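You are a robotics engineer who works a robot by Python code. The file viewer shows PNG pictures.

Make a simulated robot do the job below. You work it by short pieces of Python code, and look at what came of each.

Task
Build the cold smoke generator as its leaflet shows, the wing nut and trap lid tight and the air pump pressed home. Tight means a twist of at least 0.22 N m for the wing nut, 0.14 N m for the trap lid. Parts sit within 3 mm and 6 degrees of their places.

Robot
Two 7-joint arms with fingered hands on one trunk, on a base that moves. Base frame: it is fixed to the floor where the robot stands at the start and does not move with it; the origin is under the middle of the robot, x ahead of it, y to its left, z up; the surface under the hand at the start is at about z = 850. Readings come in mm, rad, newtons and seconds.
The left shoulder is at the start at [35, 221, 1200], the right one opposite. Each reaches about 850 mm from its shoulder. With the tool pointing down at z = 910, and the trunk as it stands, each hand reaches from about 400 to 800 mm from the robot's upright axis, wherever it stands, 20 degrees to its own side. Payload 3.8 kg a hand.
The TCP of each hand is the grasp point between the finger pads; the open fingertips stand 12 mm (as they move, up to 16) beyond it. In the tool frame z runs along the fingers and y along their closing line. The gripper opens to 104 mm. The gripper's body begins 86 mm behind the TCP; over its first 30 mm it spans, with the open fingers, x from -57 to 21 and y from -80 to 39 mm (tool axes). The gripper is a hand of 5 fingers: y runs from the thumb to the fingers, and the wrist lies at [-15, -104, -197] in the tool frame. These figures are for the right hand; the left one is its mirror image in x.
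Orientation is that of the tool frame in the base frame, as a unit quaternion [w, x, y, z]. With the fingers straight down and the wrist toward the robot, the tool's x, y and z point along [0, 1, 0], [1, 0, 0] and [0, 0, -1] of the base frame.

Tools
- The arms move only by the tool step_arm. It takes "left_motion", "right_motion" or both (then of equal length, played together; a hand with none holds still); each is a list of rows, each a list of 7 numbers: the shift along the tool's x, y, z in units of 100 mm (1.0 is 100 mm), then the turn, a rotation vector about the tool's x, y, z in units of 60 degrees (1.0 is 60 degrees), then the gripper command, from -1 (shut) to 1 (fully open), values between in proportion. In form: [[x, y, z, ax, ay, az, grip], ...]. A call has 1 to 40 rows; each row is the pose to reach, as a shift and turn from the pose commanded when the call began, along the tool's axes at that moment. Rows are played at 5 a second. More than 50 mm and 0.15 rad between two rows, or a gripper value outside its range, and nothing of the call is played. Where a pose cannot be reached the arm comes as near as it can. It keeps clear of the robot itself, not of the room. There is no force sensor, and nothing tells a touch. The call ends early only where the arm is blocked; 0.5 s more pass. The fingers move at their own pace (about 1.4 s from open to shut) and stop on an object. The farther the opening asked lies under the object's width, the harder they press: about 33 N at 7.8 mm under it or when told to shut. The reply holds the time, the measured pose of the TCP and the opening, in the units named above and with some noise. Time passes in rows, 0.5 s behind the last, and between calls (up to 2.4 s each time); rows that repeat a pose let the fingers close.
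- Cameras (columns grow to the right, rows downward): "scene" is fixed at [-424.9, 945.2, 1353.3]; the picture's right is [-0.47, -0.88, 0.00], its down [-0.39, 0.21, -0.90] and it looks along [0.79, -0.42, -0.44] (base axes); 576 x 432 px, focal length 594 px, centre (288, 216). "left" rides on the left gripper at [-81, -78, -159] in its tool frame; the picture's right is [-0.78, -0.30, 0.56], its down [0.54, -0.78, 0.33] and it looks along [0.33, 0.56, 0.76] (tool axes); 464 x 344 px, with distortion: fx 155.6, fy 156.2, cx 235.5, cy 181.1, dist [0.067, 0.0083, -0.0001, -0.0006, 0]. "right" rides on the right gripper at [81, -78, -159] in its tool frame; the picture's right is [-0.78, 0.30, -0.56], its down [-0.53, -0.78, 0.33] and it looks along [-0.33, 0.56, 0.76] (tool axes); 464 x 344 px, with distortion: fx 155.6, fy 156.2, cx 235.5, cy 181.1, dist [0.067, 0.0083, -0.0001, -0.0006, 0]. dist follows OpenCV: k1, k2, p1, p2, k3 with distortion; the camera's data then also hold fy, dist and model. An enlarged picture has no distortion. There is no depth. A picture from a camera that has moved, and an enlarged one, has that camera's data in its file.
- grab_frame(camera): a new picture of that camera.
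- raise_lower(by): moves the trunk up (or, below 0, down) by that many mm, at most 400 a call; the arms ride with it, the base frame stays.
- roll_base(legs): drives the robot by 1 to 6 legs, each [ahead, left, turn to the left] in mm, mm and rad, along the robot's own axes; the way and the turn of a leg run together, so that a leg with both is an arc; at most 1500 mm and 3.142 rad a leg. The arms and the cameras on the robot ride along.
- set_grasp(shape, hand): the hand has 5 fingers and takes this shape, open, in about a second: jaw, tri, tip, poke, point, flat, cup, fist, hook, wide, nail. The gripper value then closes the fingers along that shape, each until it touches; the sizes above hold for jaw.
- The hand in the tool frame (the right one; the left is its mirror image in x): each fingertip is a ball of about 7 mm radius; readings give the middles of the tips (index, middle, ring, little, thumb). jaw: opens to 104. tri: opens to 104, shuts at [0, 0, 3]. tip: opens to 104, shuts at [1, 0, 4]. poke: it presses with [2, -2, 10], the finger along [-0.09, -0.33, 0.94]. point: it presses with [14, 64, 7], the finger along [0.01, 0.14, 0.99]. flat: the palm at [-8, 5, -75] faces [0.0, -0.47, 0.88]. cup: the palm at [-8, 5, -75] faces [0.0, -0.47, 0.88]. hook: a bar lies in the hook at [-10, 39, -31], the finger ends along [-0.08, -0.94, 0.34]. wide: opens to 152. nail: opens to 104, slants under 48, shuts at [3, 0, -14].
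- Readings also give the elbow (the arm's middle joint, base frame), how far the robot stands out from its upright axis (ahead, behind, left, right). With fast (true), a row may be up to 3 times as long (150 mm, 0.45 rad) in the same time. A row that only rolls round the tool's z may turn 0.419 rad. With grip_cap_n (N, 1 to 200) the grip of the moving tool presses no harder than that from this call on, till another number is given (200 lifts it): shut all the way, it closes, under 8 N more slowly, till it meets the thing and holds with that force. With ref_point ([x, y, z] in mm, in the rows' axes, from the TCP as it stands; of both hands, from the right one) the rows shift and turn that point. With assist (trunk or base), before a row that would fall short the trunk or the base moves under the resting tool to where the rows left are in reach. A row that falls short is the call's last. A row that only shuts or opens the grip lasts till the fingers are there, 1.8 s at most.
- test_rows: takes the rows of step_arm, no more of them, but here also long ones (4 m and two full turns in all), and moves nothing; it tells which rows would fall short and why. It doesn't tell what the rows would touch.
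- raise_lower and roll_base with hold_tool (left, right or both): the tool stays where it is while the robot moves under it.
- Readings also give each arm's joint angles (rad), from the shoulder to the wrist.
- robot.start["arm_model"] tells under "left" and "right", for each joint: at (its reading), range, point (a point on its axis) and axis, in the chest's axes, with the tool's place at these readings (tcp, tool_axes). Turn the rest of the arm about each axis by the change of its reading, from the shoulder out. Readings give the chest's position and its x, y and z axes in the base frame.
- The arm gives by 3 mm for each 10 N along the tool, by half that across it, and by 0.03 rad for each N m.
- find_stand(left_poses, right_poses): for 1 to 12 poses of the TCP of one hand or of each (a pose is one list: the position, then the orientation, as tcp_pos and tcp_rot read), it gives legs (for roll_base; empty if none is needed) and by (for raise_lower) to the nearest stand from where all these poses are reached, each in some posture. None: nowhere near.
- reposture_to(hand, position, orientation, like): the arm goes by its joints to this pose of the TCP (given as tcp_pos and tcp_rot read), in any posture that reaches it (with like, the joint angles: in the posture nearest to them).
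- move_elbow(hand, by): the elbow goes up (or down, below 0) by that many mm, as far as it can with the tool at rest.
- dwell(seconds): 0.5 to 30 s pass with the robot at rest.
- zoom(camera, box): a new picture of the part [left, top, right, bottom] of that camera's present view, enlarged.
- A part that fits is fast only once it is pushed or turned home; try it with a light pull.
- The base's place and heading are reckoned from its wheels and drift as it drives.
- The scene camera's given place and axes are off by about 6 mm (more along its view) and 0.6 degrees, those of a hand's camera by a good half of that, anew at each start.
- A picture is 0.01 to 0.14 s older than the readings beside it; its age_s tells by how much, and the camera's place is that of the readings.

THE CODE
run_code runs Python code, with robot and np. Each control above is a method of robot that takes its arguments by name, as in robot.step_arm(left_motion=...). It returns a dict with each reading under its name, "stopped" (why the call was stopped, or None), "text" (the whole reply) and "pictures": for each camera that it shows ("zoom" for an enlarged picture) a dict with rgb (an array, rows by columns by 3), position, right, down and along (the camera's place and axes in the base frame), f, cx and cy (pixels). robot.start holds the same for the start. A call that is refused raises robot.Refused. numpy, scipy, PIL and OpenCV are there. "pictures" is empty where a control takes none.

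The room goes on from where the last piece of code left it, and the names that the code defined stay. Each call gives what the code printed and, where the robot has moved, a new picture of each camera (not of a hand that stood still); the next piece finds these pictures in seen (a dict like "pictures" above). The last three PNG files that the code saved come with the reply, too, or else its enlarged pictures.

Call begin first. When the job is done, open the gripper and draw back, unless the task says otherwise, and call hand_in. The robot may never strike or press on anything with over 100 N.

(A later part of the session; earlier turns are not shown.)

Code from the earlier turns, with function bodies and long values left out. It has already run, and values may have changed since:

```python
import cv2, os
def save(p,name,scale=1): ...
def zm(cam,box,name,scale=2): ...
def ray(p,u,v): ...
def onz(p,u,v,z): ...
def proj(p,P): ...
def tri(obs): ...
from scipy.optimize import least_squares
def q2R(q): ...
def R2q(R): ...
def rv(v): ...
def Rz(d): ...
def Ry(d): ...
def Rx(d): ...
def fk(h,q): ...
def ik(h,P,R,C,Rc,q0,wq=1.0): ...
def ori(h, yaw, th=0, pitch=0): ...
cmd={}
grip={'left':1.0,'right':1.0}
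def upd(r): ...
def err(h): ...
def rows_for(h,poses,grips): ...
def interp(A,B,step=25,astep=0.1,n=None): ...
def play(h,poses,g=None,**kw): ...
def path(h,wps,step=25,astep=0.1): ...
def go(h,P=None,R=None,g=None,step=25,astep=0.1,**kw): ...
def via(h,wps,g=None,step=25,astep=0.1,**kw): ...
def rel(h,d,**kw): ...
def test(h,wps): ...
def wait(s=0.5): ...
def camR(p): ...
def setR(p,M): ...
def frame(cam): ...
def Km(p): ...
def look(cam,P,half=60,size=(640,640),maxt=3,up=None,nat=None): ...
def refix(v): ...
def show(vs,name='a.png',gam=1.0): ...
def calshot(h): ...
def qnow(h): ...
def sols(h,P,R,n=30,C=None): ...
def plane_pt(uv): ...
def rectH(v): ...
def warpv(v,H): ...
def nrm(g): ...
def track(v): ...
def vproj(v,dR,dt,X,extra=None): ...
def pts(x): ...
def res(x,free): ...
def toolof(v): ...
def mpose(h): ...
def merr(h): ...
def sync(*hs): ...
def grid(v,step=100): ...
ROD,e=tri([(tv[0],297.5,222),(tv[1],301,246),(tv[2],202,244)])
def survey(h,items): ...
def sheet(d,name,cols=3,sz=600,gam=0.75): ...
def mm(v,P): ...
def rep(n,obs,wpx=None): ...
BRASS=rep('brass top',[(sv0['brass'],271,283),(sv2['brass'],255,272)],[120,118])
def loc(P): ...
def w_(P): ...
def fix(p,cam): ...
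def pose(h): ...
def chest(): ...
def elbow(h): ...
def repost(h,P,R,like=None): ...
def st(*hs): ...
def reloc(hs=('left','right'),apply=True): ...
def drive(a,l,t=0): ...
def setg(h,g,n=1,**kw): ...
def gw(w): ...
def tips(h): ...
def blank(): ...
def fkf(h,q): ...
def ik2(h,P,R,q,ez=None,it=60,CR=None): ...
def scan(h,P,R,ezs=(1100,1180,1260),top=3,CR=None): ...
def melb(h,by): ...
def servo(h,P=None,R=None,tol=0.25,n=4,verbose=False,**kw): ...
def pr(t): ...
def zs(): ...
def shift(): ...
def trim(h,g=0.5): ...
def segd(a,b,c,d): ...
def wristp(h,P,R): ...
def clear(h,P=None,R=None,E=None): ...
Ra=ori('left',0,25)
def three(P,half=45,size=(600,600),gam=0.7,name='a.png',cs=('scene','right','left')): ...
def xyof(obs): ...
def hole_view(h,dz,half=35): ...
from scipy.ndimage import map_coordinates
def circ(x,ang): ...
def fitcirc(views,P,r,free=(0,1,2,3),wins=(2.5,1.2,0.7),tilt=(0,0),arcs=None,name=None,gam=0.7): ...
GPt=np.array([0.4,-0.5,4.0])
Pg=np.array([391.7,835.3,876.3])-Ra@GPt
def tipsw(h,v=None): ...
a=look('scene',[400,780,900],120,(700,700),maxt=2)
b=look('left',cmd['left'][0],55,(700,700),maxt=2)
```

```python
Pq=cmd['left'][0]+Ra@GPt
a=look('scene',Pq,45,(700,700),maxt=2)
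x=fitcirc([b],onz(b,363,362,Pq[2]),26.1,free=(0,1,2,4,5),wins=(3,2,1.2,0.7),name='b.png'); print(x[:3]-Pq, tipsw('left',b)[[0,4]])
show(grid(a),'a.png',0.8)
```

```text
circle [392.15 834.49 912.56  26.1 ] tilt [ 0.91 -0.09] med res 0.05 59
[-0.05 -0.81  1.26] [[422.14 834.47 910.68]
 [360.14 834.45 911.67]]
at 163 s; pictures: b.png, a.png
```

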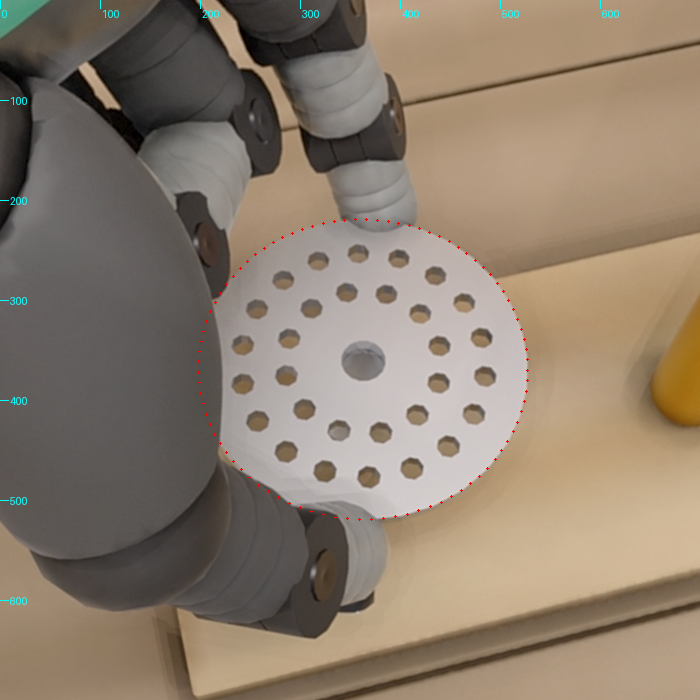

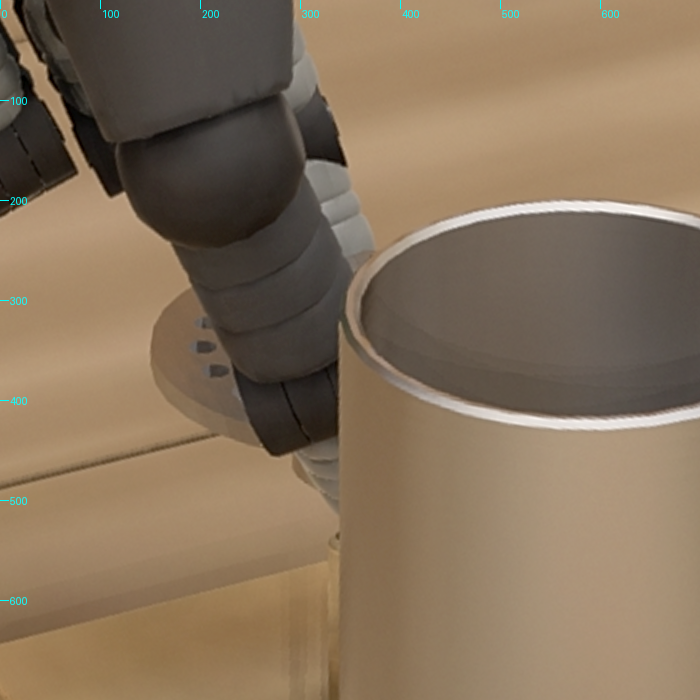

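```python
rel('left',[0,0,215],step=18); trim('left',.3)
via('left',[([420,700,1130],Ra),([480,420,1130],Ra),(np.array([556.5,224.5,1088])-Ra@GPt,Ra)],step=20); trim('left'); st('left')
vs=three([ROD[0],ROD[1],1070],40,(700,700),cs=('right','left'))
```

```text
left [ 556.65  225.38 1092.32] err [-0.17 -0.22  0.26] [ 0.01  0.02 -0.01] w 45.3 elb [ 275.  602. 1260.] q [ 1.83  0.09 -1.6   1.53  1.26 -0.96  1.4 ] chest z 1209.3
at 173 s; pictures: scene, left, a.png
```

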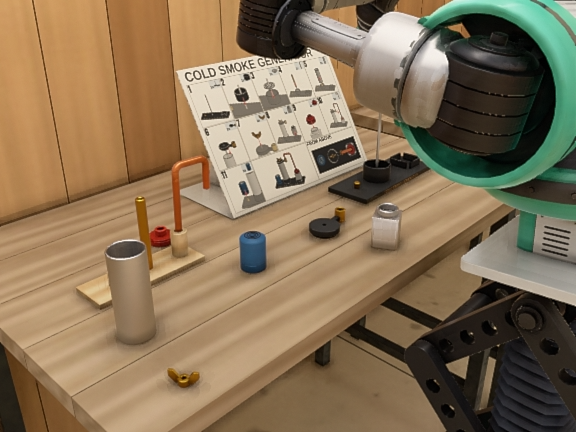

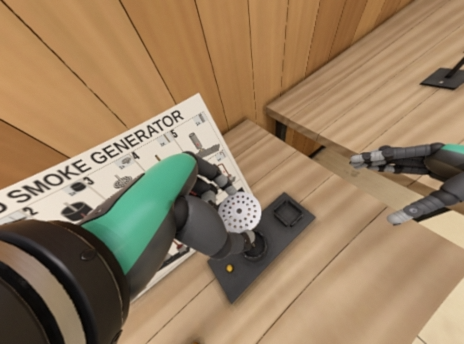

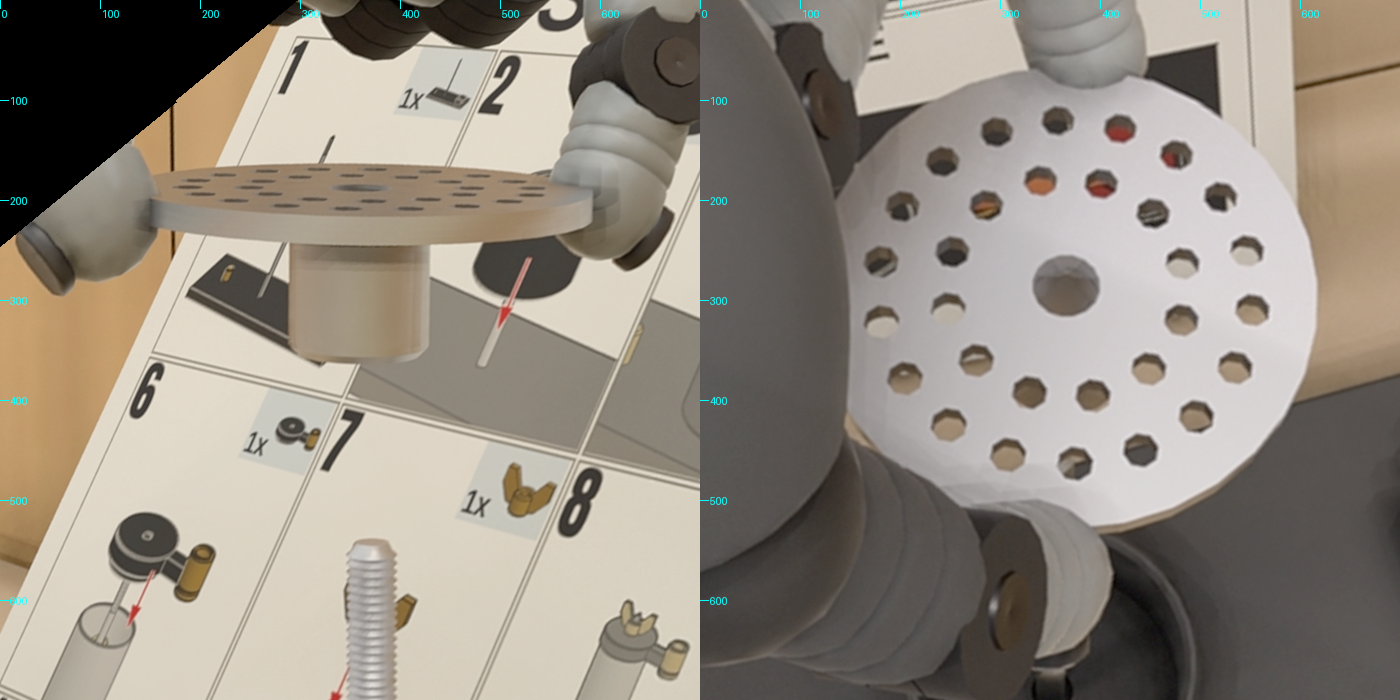

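```python
h_=xyof([(vs[0],359.5,340),(vs[1],366,286)]); r_=xyof([(vs[0],371,545),(vs[1],362,685)]); print(h_,r_)
d=r_-h_; rel('left',[d[0],d[1],-17],step=6); st('left')
vs=three([ROD[0],ROD[1],1058],35,(700,700),cs=('right','left'))
lb=look('left',[ROD[0],ROD[1],940],60,(700,700),maxt=2); show(grid(lb),'b.png',.6)
```

```text
[557.34 223.67] [558.48 222.87]
left [ 557.94  224.73 1073.87] err [-0.03 -0.08 -1.19] [-0.1  -0.17  0.07] w 45.3 elb [ 279.  602. 1251.] q [ 1.8   0.08 -1.62  1.53  1.23 -0.93  1.42] chest z 1209.3
at 174 s; pictures: scene, left, a.png, b.png
```

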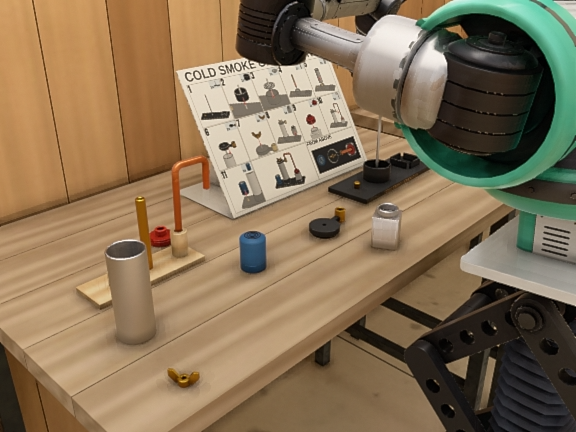

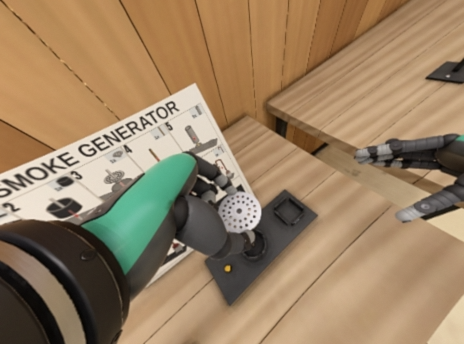

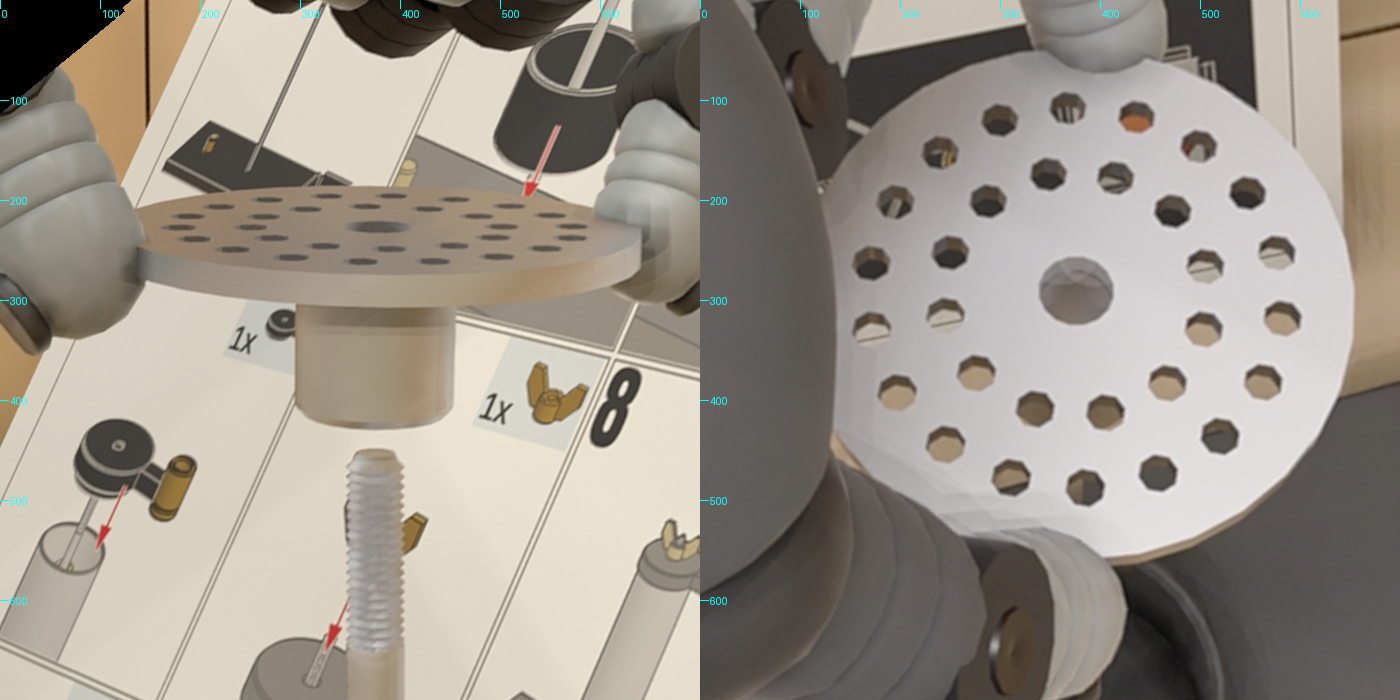

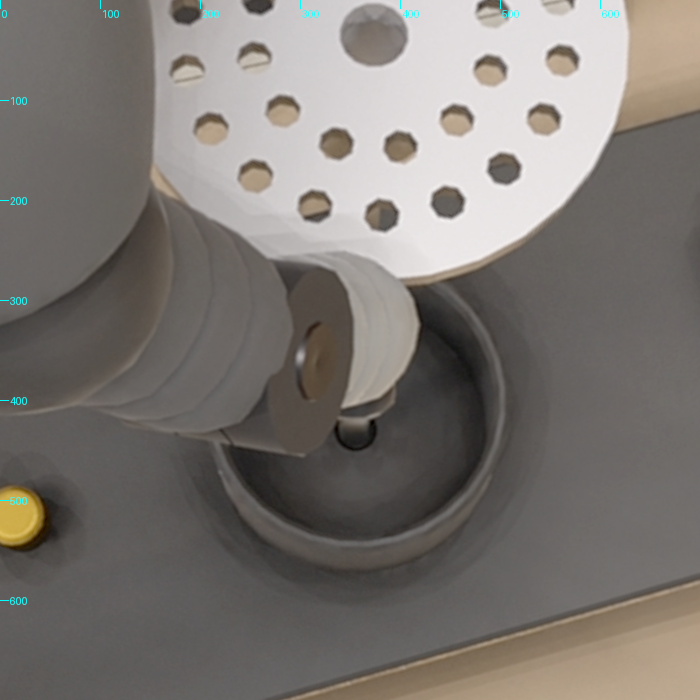

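```python
h_=xyof([(vs[0],375,410),(lb,374,35)]); r_=xyof([(vs[0],375,455),(lb,356,430)]); print(h_,r_)
d=r_-h_; rel('left',[d[0],d[1],0],step=6); rel('left',[0,0,-10],step=1.5); st('left')
vs=three([ROD[0],ROD[1],1050],35,(700,700),cs=('right','left'))
```

```text
[558.61 222.99] [559.02 224.25]
left [ 558.89  225.45 1063.81] err [ 0.5  -0.62 -1.24] [ 0.   -0.12  0.08] w 45.3 elb [ 277.  602. 1244.] q [ 1.79  0.09 -1.63  1.54  1.2  -0.92  1.43] chest z 1209.3
at 177 s; pictures: scene, left, a.png
```

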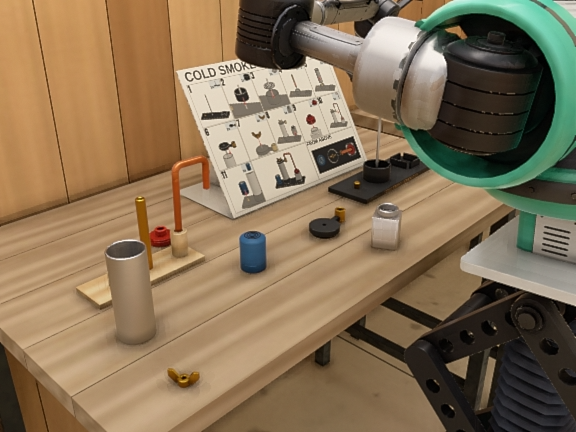

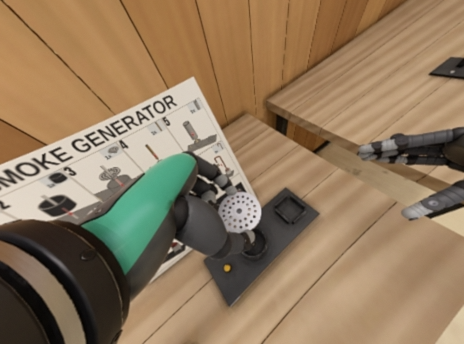

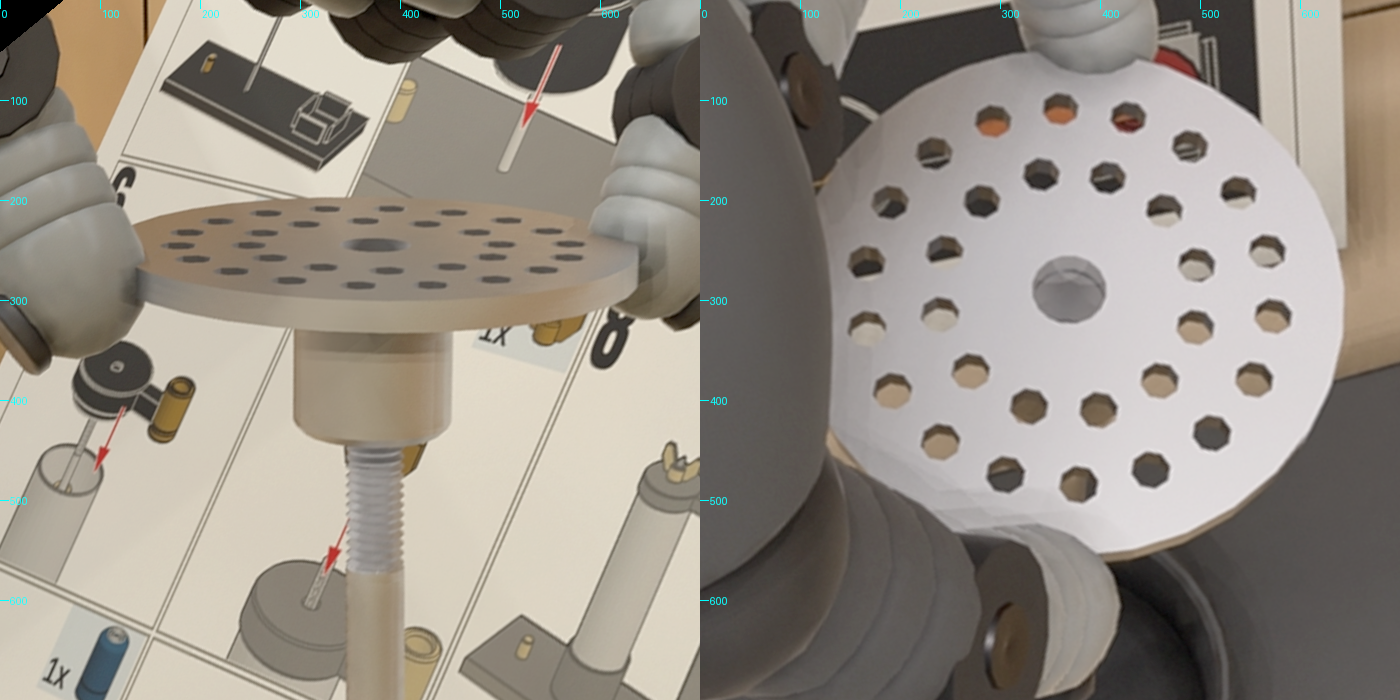

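```python
out=[]
for dz in (-25,-50,-50):
    rel('left',[0,0,dz],step=6); st('left'); out.append(hole_view('left',-2))
a=look('right',[ROD[0],ROD[1],920],60,(600,600),maxt=2); show([grid(a)]+[grid(o) for o in out[1:]],'a.png',0.7)
```

```text
left [ 557.26  226.96 1038.79] err [-1.13  0.88 -1.27] [-0.17 -0.05  0.02] w 45.3 elb [ 278.  603. 1233.] q [ 1.74  0.09 -1.66  1.55  1.15 -0.9   1.46] chest z 1209.3
left [558.21 225.85 989.18] err [-0.17 -0.22 -0.88] [-0.08 -0.03 -0.03] w 45.4 elb [ 279.  601. 1210.] q [ 1.65  0.08 -1.72  1.53  1.03 -0.83  1.5 ] chest z 1216.4
left [556.66 225.36 940.75] err [-1.72 -0.72  0.69] [-0.16 -0.02  0.01] w 45.1 elb [ 280.  595. 1180.] q [ 1.56  0.06 -1.76  1.48  0.92 -0.78  1.54] chest z 1216.4
at 183 s; pictures: scene, left, a.png
```

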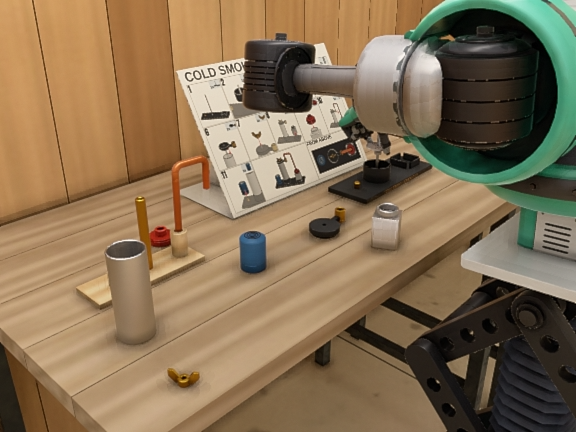

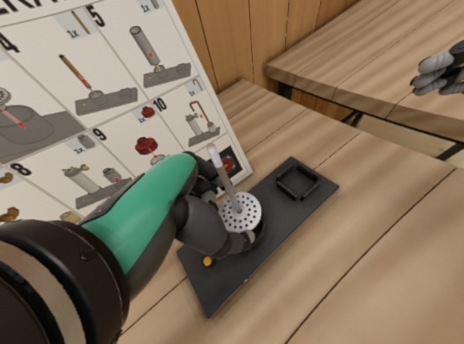

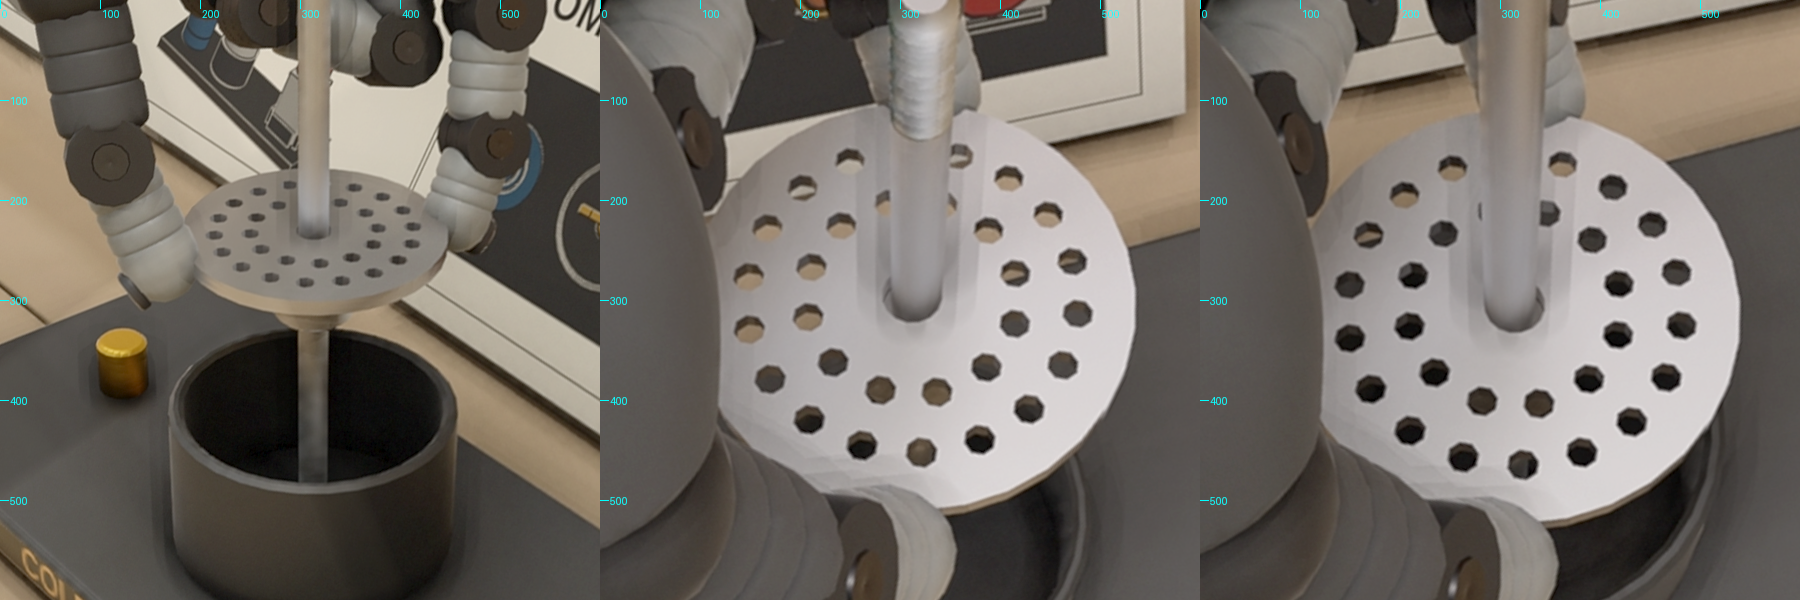

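```python
rel('left',[0,0,907.5-cmd['left'][0][2]],step=4); st('left')
a0=look('right',[ROD[0],ROD[1],895],50,(600,600),maxt=2)
setg('left',gw(66),3)
a=look('right',[ROD[0],ROD[1],895],50,(600,600),maxt=2); b=look('left',[ROD[0],ROD[1],890],45,(600,600),maxt=2); show([grid(a0),grid(a),grid(b)],'a.png',0.7)
```

```text
left [558.54 226.4  907.38] err [ 0.15  0.33 -0.12] [-0.04 -0.11 -0.02] w 45.0 elb [ 279.  588. 1164.] q [ 1.51  0.04 -1.8   1.44  0.86 -0.73  1.56] chest z 1216.6
at 186 s; pictures: scene, left, a.png
```

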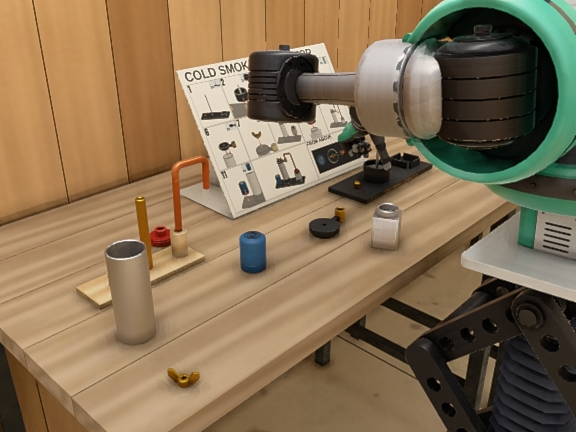

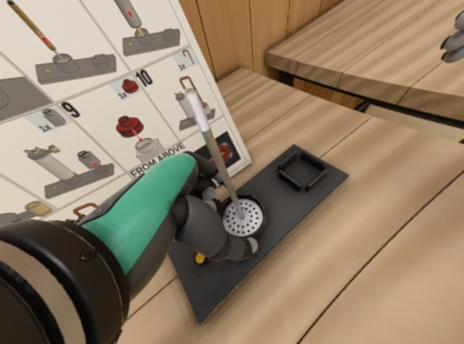

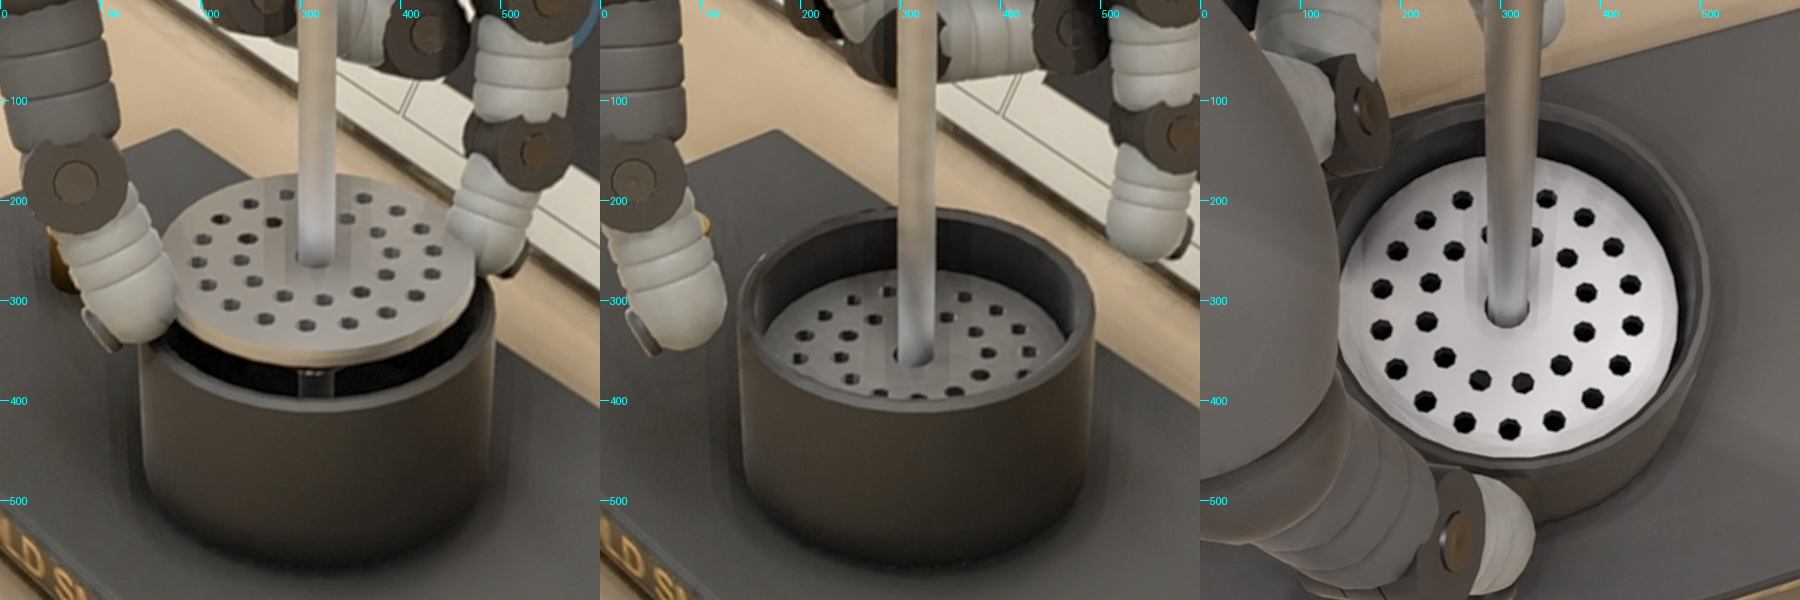

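```python
rel('left',[0,0,200],step=20); trim('left',.3)
go('left',[500,380,1130],Ra)
r=upd(robot.raise_lower(by=110,hold_tool='both')); wait(1); print(r['trunk travel left (down, up)'],r['chest position']); st()
r=upd(robot.set_grasp(shape='tri',hand='left')); grip['left']=1
for w in (45,14,45): r=setg('left',gw(w)); print(r['left_gripper_width'],tips('left')[[0,1,4]].tolist())
Pb=np.array([414.3,769.5,968.])
print(test('left',[([420,700,1130],Ra),([Pb[0],Pb[1],1130],Ra),(Pb,Ra)])); blank()
```

```text
[-397.0, 60.0] [21.0, 280.2, 1324.7]
left [ 500.59  380.43 1131.92] err [0.59 0.43 1.92] [-0.04 -0.05  0.08] w 69.0 elb [ 177.  722. 1330.] q [ 1.62  0.61 -1.67  1.89  1.18 -0.81  1.25] chest z 1324.7
right [560.99  -8.61 983.9 ] err [ 0.68  0.31 -1.09] [-0.12  0.07  0.05] w 103.7 elb [ 113.  -23. 1054.] q [-0.26  0.25  0.82  1.68  1.5  -1.09  0.03] chest z 1324.7
45.3 [[-8.7, 28.2, 4.1], [8.9, 28.6, 3.8], [-0.7, -31.0, 3.0]]
14.8 [[-9.4, 14.7, 5.2], [9.5, 13.8, 3.5], [-0.3, -15.5, 3.4]]
44.3 [[-9.4, 29.3, 3.8], [8.2, 29.2, 4.1], [0.6, -29.8, 3.2]]
every row is in reach
left fingertips at the last pose, as now bent (base frame): [[445.0, 762.0, 970.0], [444.0, 777.0, 963.0], [408.0, 818.0, 1009.0], [407.0, 830.0, 1011.0], [385.0, 770.0, 967.0]]
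at 199 s; pictures: scene, left, z.png
```

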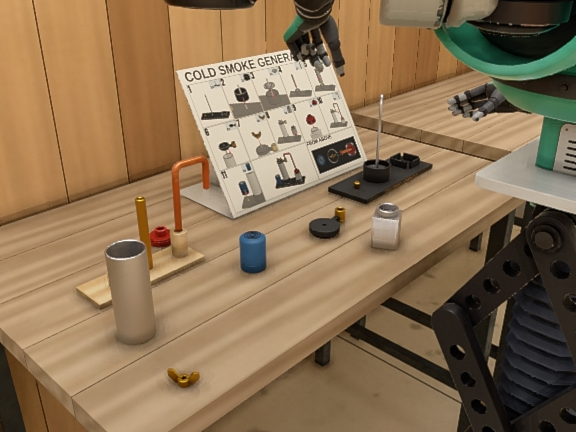

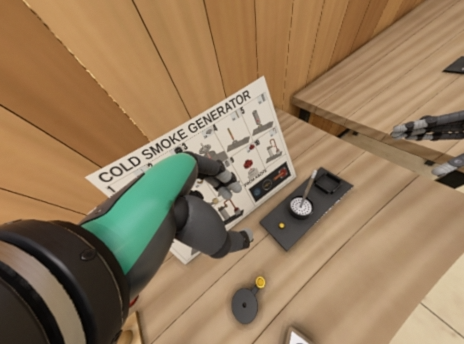

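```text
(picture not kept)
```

```python
via('left',[([420,700,1130],Ra),([Pb[0],Pb[1],1100],Ra),([Pb[0],Pb[1],1015],Ra)],step=20); trim('left',.4); st('left'); clear('left',Pb)
vb=three(BRASS,25,(600,600),cs=('scene','left'))
```

```text
left [ 416.53  769.03 1015.85] err [ 1.34 -0.28  0.51] [ 0.05  0.05 -0.01] w 44.0 elb [   7.  791. 1290.] q [ 1.29  1.23 -1.6   1.41  2.2  -0.74 -0.39] chest z 1328.7
clearance [('fore-barrel', 98), ('cam-barrel', 132), ('cam-pipe1', 138), ('cam-pipe2', 138)]
at 205 s; pictures: scene, left, a.png
```

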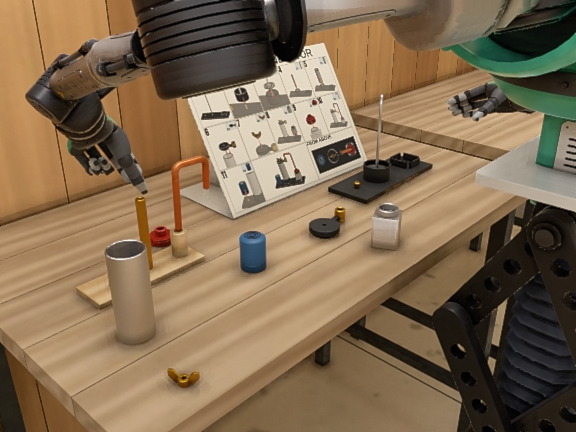

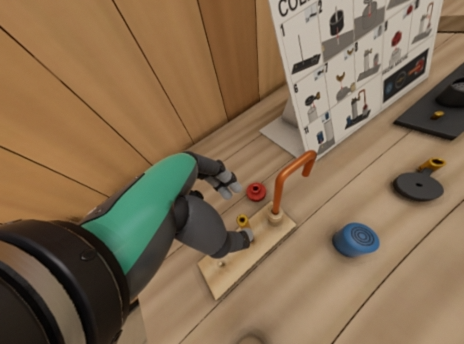

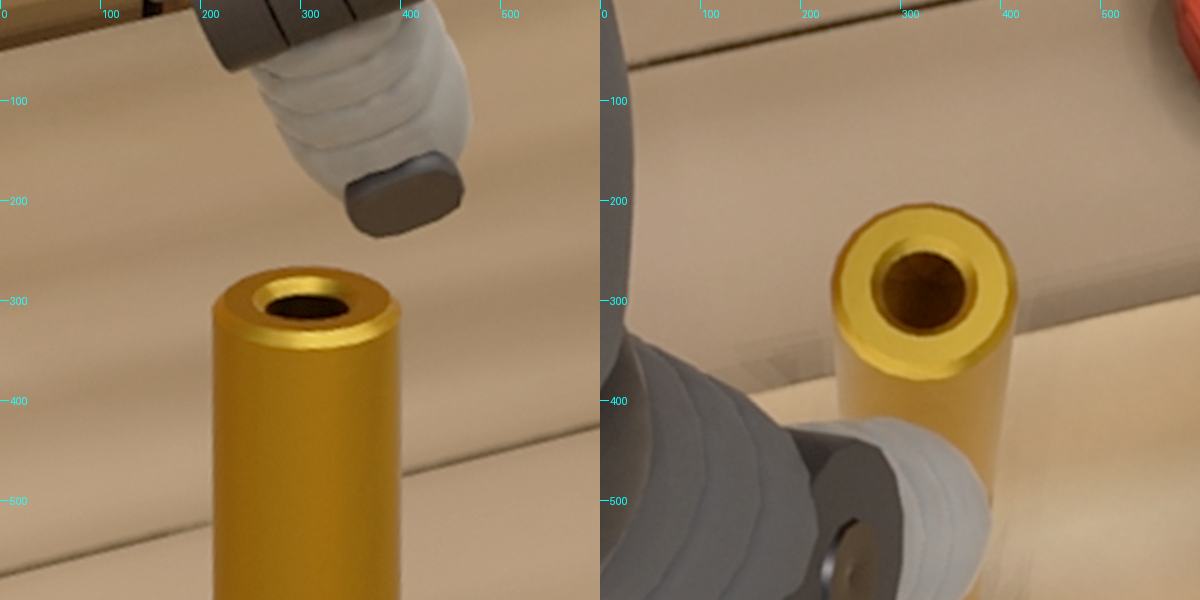

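```python
c=onz(vb[1],325,287,984.4); print(c,tri([(vb[0],307,298),(vb[1],325,287)]))
GPb=np.array([0,0,3.7]); Pb=np.array([c[0]-0.3,c[1]+0.3,967.5])-Ra@GPb
go('left',Pb,Ra,step=8); st('left')
setg('left',gw(26)); setg('left',-1,2,grip_cap_n=7); st('left'); print(tips('left')[[0,1,4]])
a=look('scene',[414,770,925],85,(700,700),maxt=2); b=look('left',[414,770,960],45,(700,700),maxt=2); show([grid(a),grid(b)],'a.png',0.8)
```

```text
[415.43 768.16 984.4 ] (array([415.84, 768.65, 983.68]), [0.48, 0.48])
left [414.6  770.89 972.17] err [-0.53  0.86  1.31] [0.08 0.23 0.02] w 44.0 elb [  20.  786. 1273.] q [ 1.18  1.17 -1.57  1.33  2.26 -0.69 -0.5 ] chest z 1328.7
left [414.68 771.07 971.71] err [-0.45  1.04  0.86] [0.13 0.2  0.03] w 10.1 elb [  20.  786. 1273.] q [ 1.18  1.17 -1.57  1.33  2.26 -0.69 -0.5 ] chest z 1328.7
[[ -9.8   9.8   3.1]
 [  8.5   8.9   4.2]
 [ -0.7 -13.5   3.1]]
at 209 s; pictures: scene, left, a.png
```

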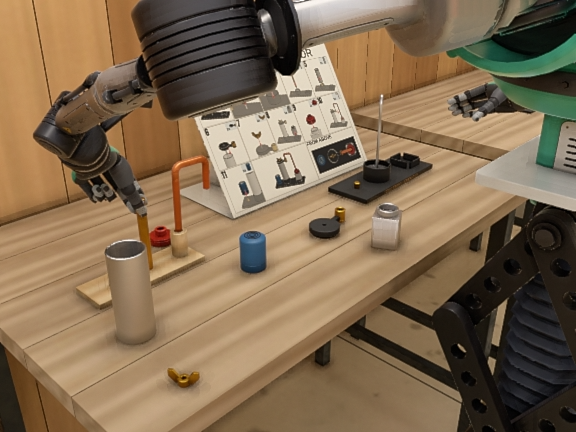

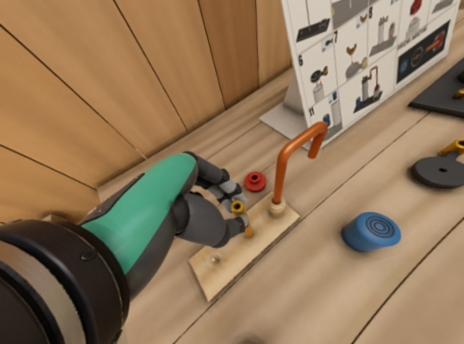

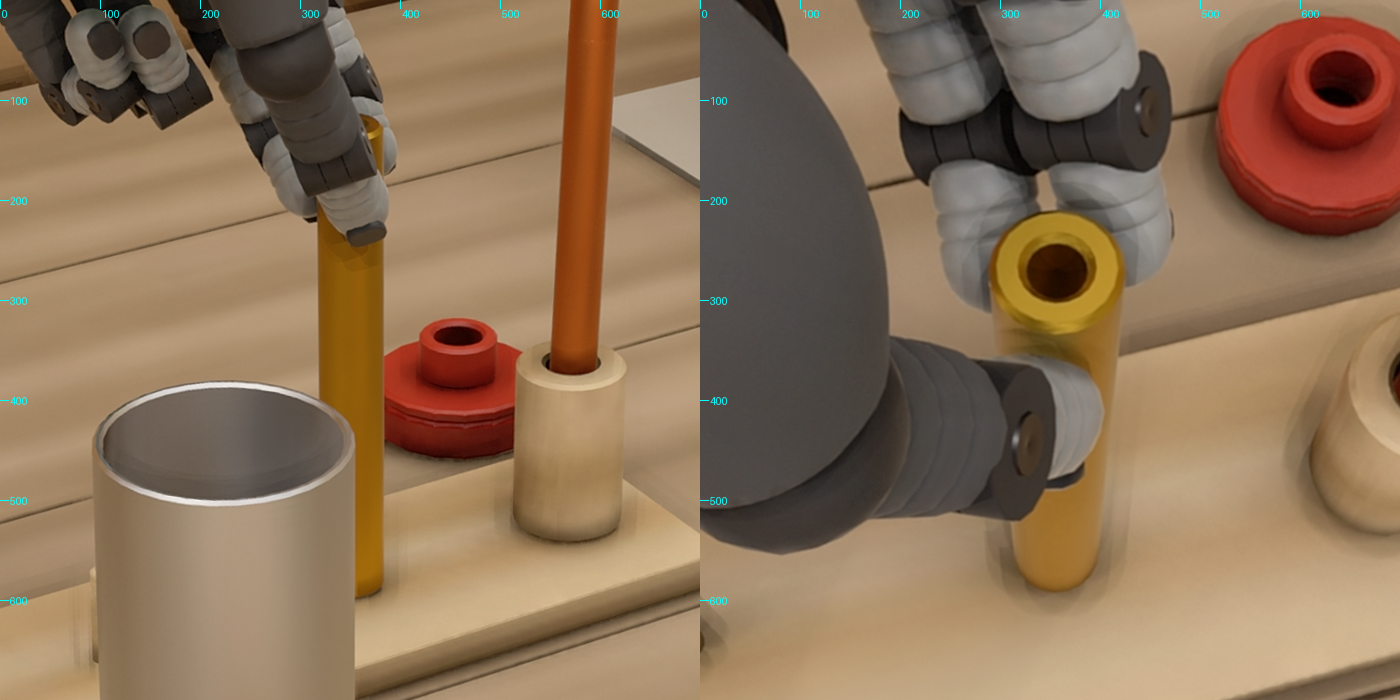

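```python
rel('left',[0,0,25],step=4); st('left'); a0=look('scene',[414,770,945],85,(600,700),maxt=2)
rel('left',[0,0,45],step=6); st('left')
a=look('scene',[414,770,965],95,(600,700),maxt=2); b=look('left',[414,770,1030],45,(600,700),maxt=2); show([grid(a0),grid(a),grid(b)],'a.png',0.8)
```

```text
left [415.42 770.76 998.17] err [0.29 0.74 2.32] [-0.   -0.01  0.04] w 9.1 elb [  11.  788. 1281.] q [ 1.23  1.21 -1.56  1.38  2.21 -0.72 -0.43] chest z 1328.7
left [ 415.2   770.29 1042.48] err [0.07 0.27 1.63] [0.15 0.22 0.09] w 10.0 elb [  -1.  788. 1300.] q [ 1.35  1.26 -1.6   1.45  2.17 -0.78 -0.34] chest z 1328.8
at 213 s; pictures: scene, left, a.png
```

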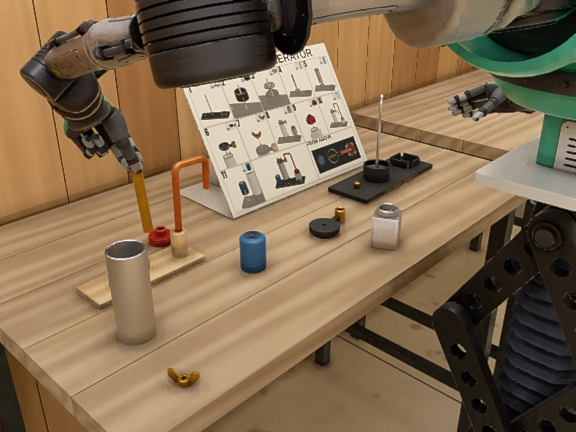

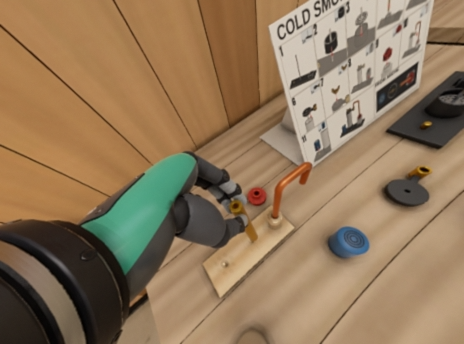

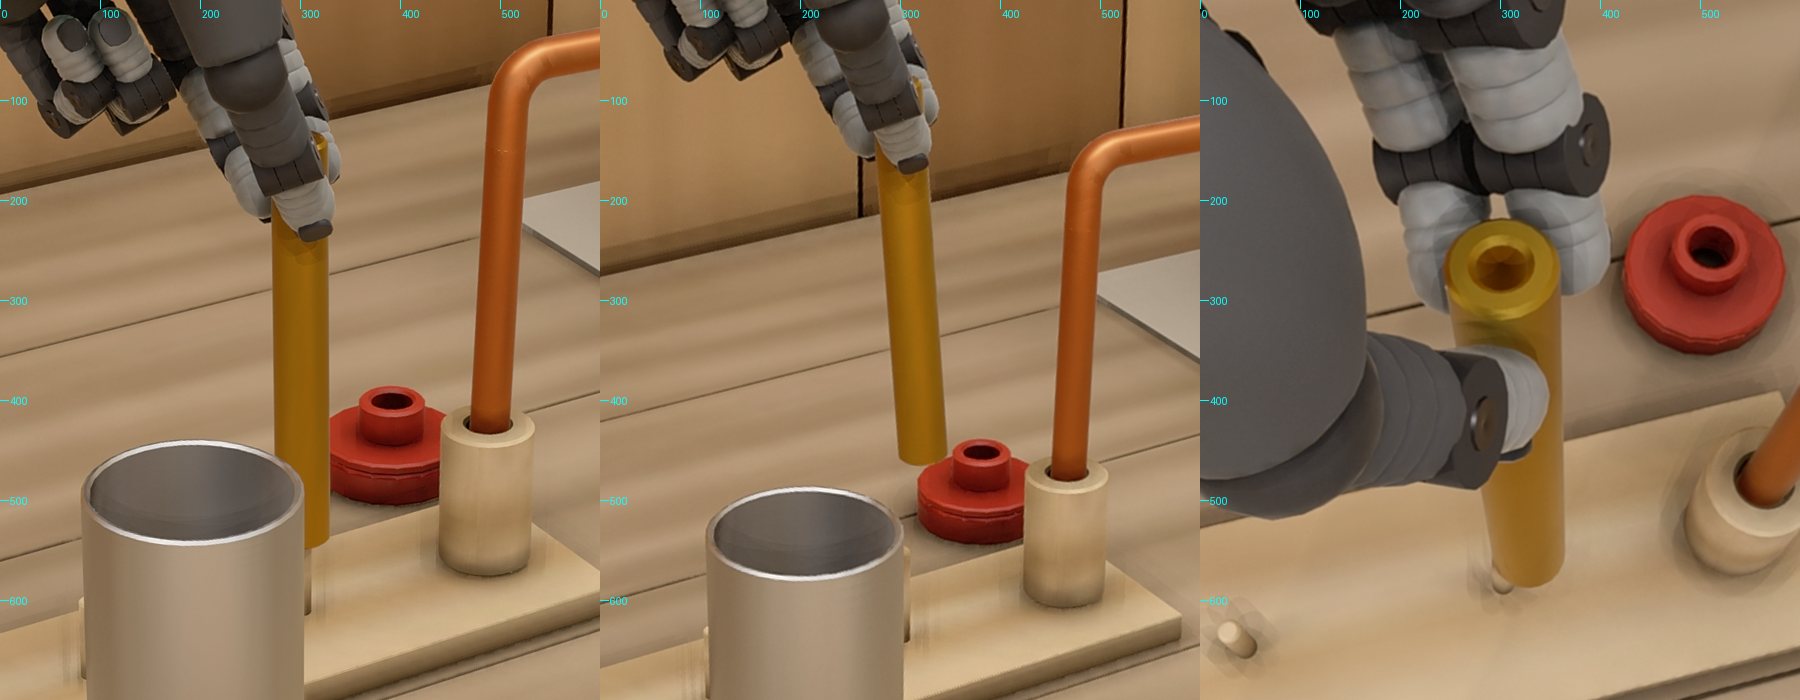

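```python
rel('left',[0,0,145],step=18); trim('left',.3)
via('left',[([430,700,1190],Ra),([480,420,1190],Ra),([556.5,231,1185],Ra)],step=20); trim('left'); st('left')
vs=three([ROD[0],ROD[1],1110],90,(600,800),cs=('scene','right','left'))
```

```text
left [ 558.01  231.55 1188.78] err [0.75 0.28 1.89] [-0.04  0.03 -0.04] w 9.0 elb [ 259.  596. 1366.] q [ 1.73  0.09 -1.63  1.47  1.27 -0.9   1.34] chest z 1324.0
at 222 s; pictures: scene, left, a.png
```

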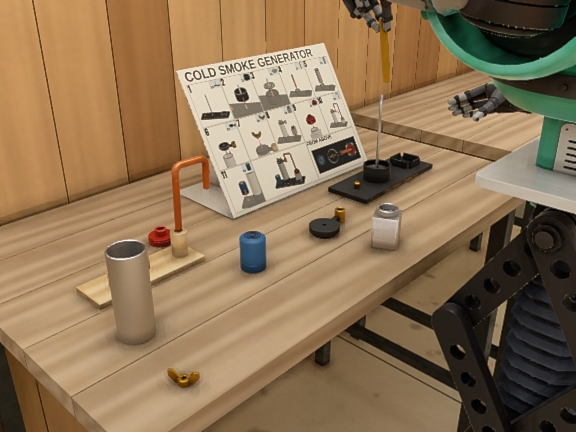

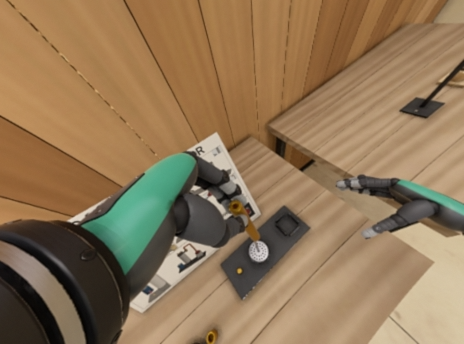

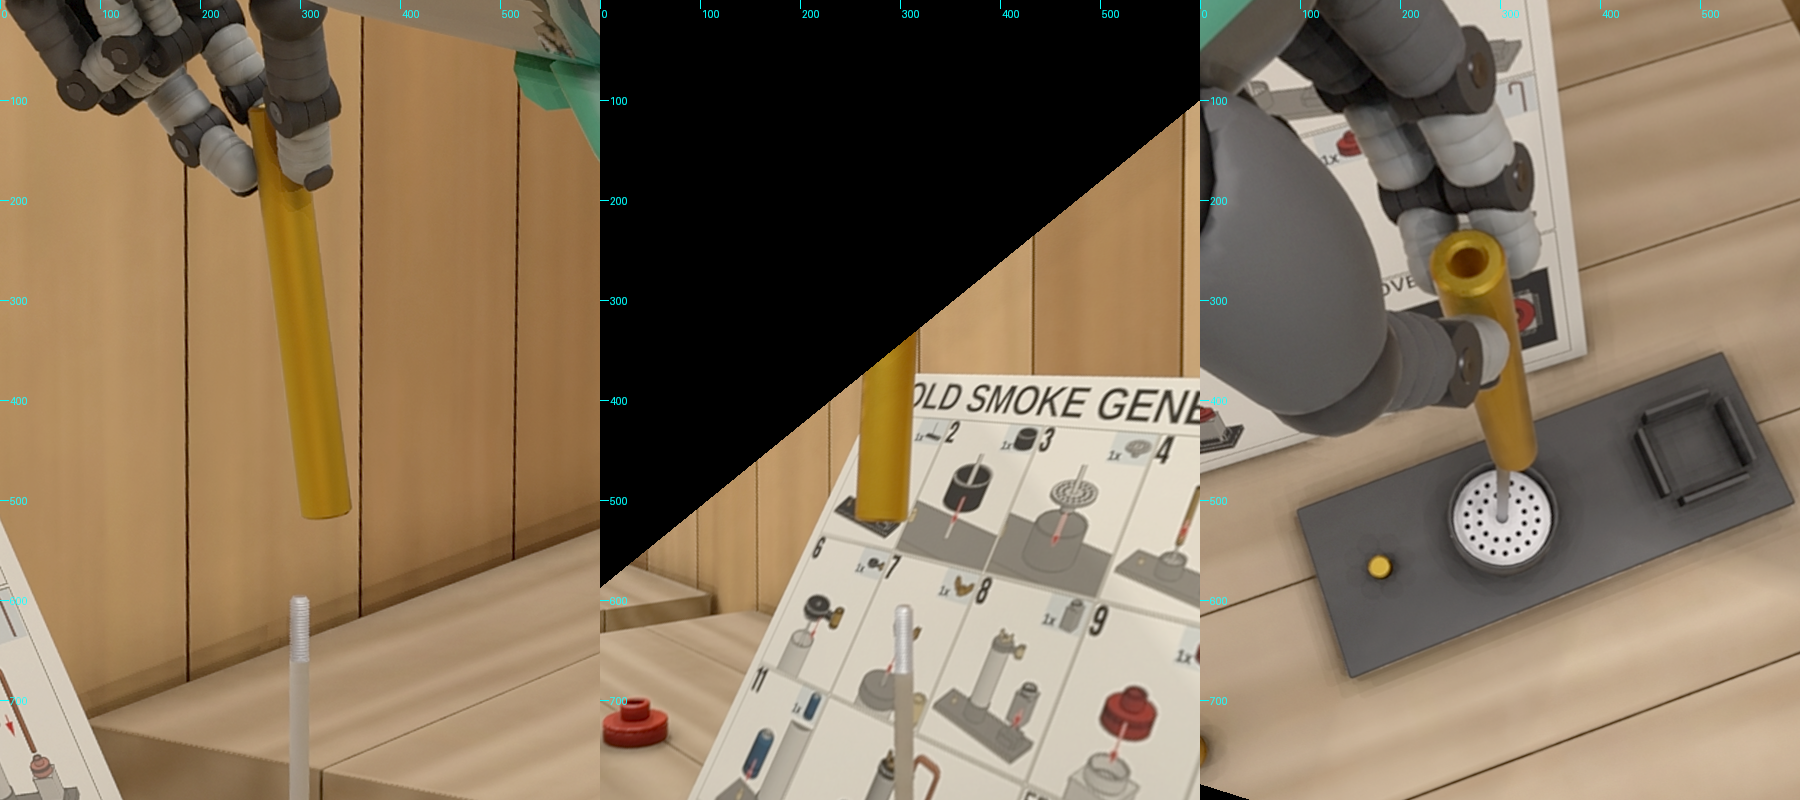

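```python
def fitcyl(views,P,r,srange,tilt=(0,0),free=(0,1,3,4),wins=(3,1.5,0.7),name=None,gam=0.8,quiet=False):
    # x = [x,y at height P[2], r, dx/dz, dy/dz]; srange: height range(s) relative to P[2]
    x=np.array([P[0],P[1],r,*tilt],float); z0=P[2]; free=list(free)
    if np.ndim(srange)==1: srange=[srange]*len(views)
    ims=[cv2.GaussianBlur(255*(v['rgb'].astype(np.float32)/255)**0.7,(0,0),1.0) for v in views]
    def sil(x,v,s,sg):
        d=np.array([x[3],x[4],1.]); C=np.array([x[0],x[1],z0])+np.outer(s,d); d=d/np.linalg.norm(d)
        w=v['position']-C[0]; w-=d*(w@d); L=np.linalg.norm(w); w/=L; n=np.cross(d,w); c=x[2]/L
        return C+x[2]*(c*w+np.outer(sg,n)*np.sqrt(1-c*c))
    for w in wins:
        obs=[]
        for v,im,sr in zip(views,ims,srange):
            s=np.tile(np.linspace(sr[0],sr[1],30),2); sg=np.repeat([1.,-1],30)
            uv=proj(v,sil(x,v,s,sg)); t=proj(v,sil(x,v,s+1,sg))-uv; n=np.c_[t[:,1],-t[:,0]]; n/=np.linalg.norm(n,axis=1)[:,None]; k=mm(v,[x[0],x[1],z0])
            ss=np.arange(-w/k,w/k+.01,.25); Q=uv[:,None]+n[:,None]*ss[None,:,None]-.5
            pr_=np.stack([map_coordinates(im[...,c],[Q[...,1],Q[...,0]],order=1,mode='nearest') for c in range(3)],-1); g=np.linalg.norm(np.gradient(pr_,axis=1),axis=2)
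            i=g.argmax(1); gm=g.max(1); ok=(i>1)&(i<len(ss)-2)&(gm>0.12*np.percentile(gm,75))&(pr_.sum(2).min(1)>1)
            obs.append((v,s[ok],sg[ok],(uv+n*ss[i][:,None])[ok],n[ok],k))
        def f(y):
            z=x.copy(); z[free]=y; return np.concatenate([((proj(v,sil(z,v,s,sg))-p)*n).sum(1)*k for v,s,sg,p,n,k in obs if len(s)])
        s_=least_squares(f,x[free],loss='cauchy',f_scale=w/5); x[free]=s_.x
    if not quiet: print('cyl at z=%.1f'%z0,x[:3],'tilt deg',np.degrees(x[3:]),'med res %.2f'%np.median(np.abs(s_.fun)),len(s_.fun))
    if name:
        out=[]
        for v,s,sg,p,n,k in obs:
            im=grid(v)
            for q in proj(v,sil(x,v,s,sg)): cv2.circle(im,(int(q[0]),int(q[1])),1,(255,0,0),-1)
            out.append(im)
        show(out,name,gam)
    return x
Bt,e=tri([(vs[0],326,514),(vs[1],282,520)]); print(Bt,e)
xt=fitcyl(vs[:2],Bt,7.8,[(3,90),(3,42)],tilt=(0.08,0.11),free=(0,1,2,3,4),name='a.png')
xr=fitcyl(vs[:2],[558,224,1020],2.9,(-28,5),free=(0,1,2))
wait(3)
vs=[look(c,[ROD[0],ROD[1],1090],70,(600,800),maxt=2) for c in ('scene','right')]
xt=fitcyl(vs,[*xt[:2],Bt[2]],xt[2],[(3,90),(3,42)],tilt=xt[3:],free=(0,1,2,3,4))
```

```text
[ 549.76  220.59 1075.18] [0.39, 0.39]
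cyl at z=1075.2 [549.44 220.46   7.7 ] tilt deg [4.79 5.41] med res 0.09 119
cyl at z=1020.0 [557.87 224.82   3.03] tilt deg [0. 0.] med res 0.04 113
cyl at z=1075.2 [550.91 220.95   7.77] tilt deg [4.19 5.85] med res 0.10 117
at 225 s; pictures: scene, a.png
```

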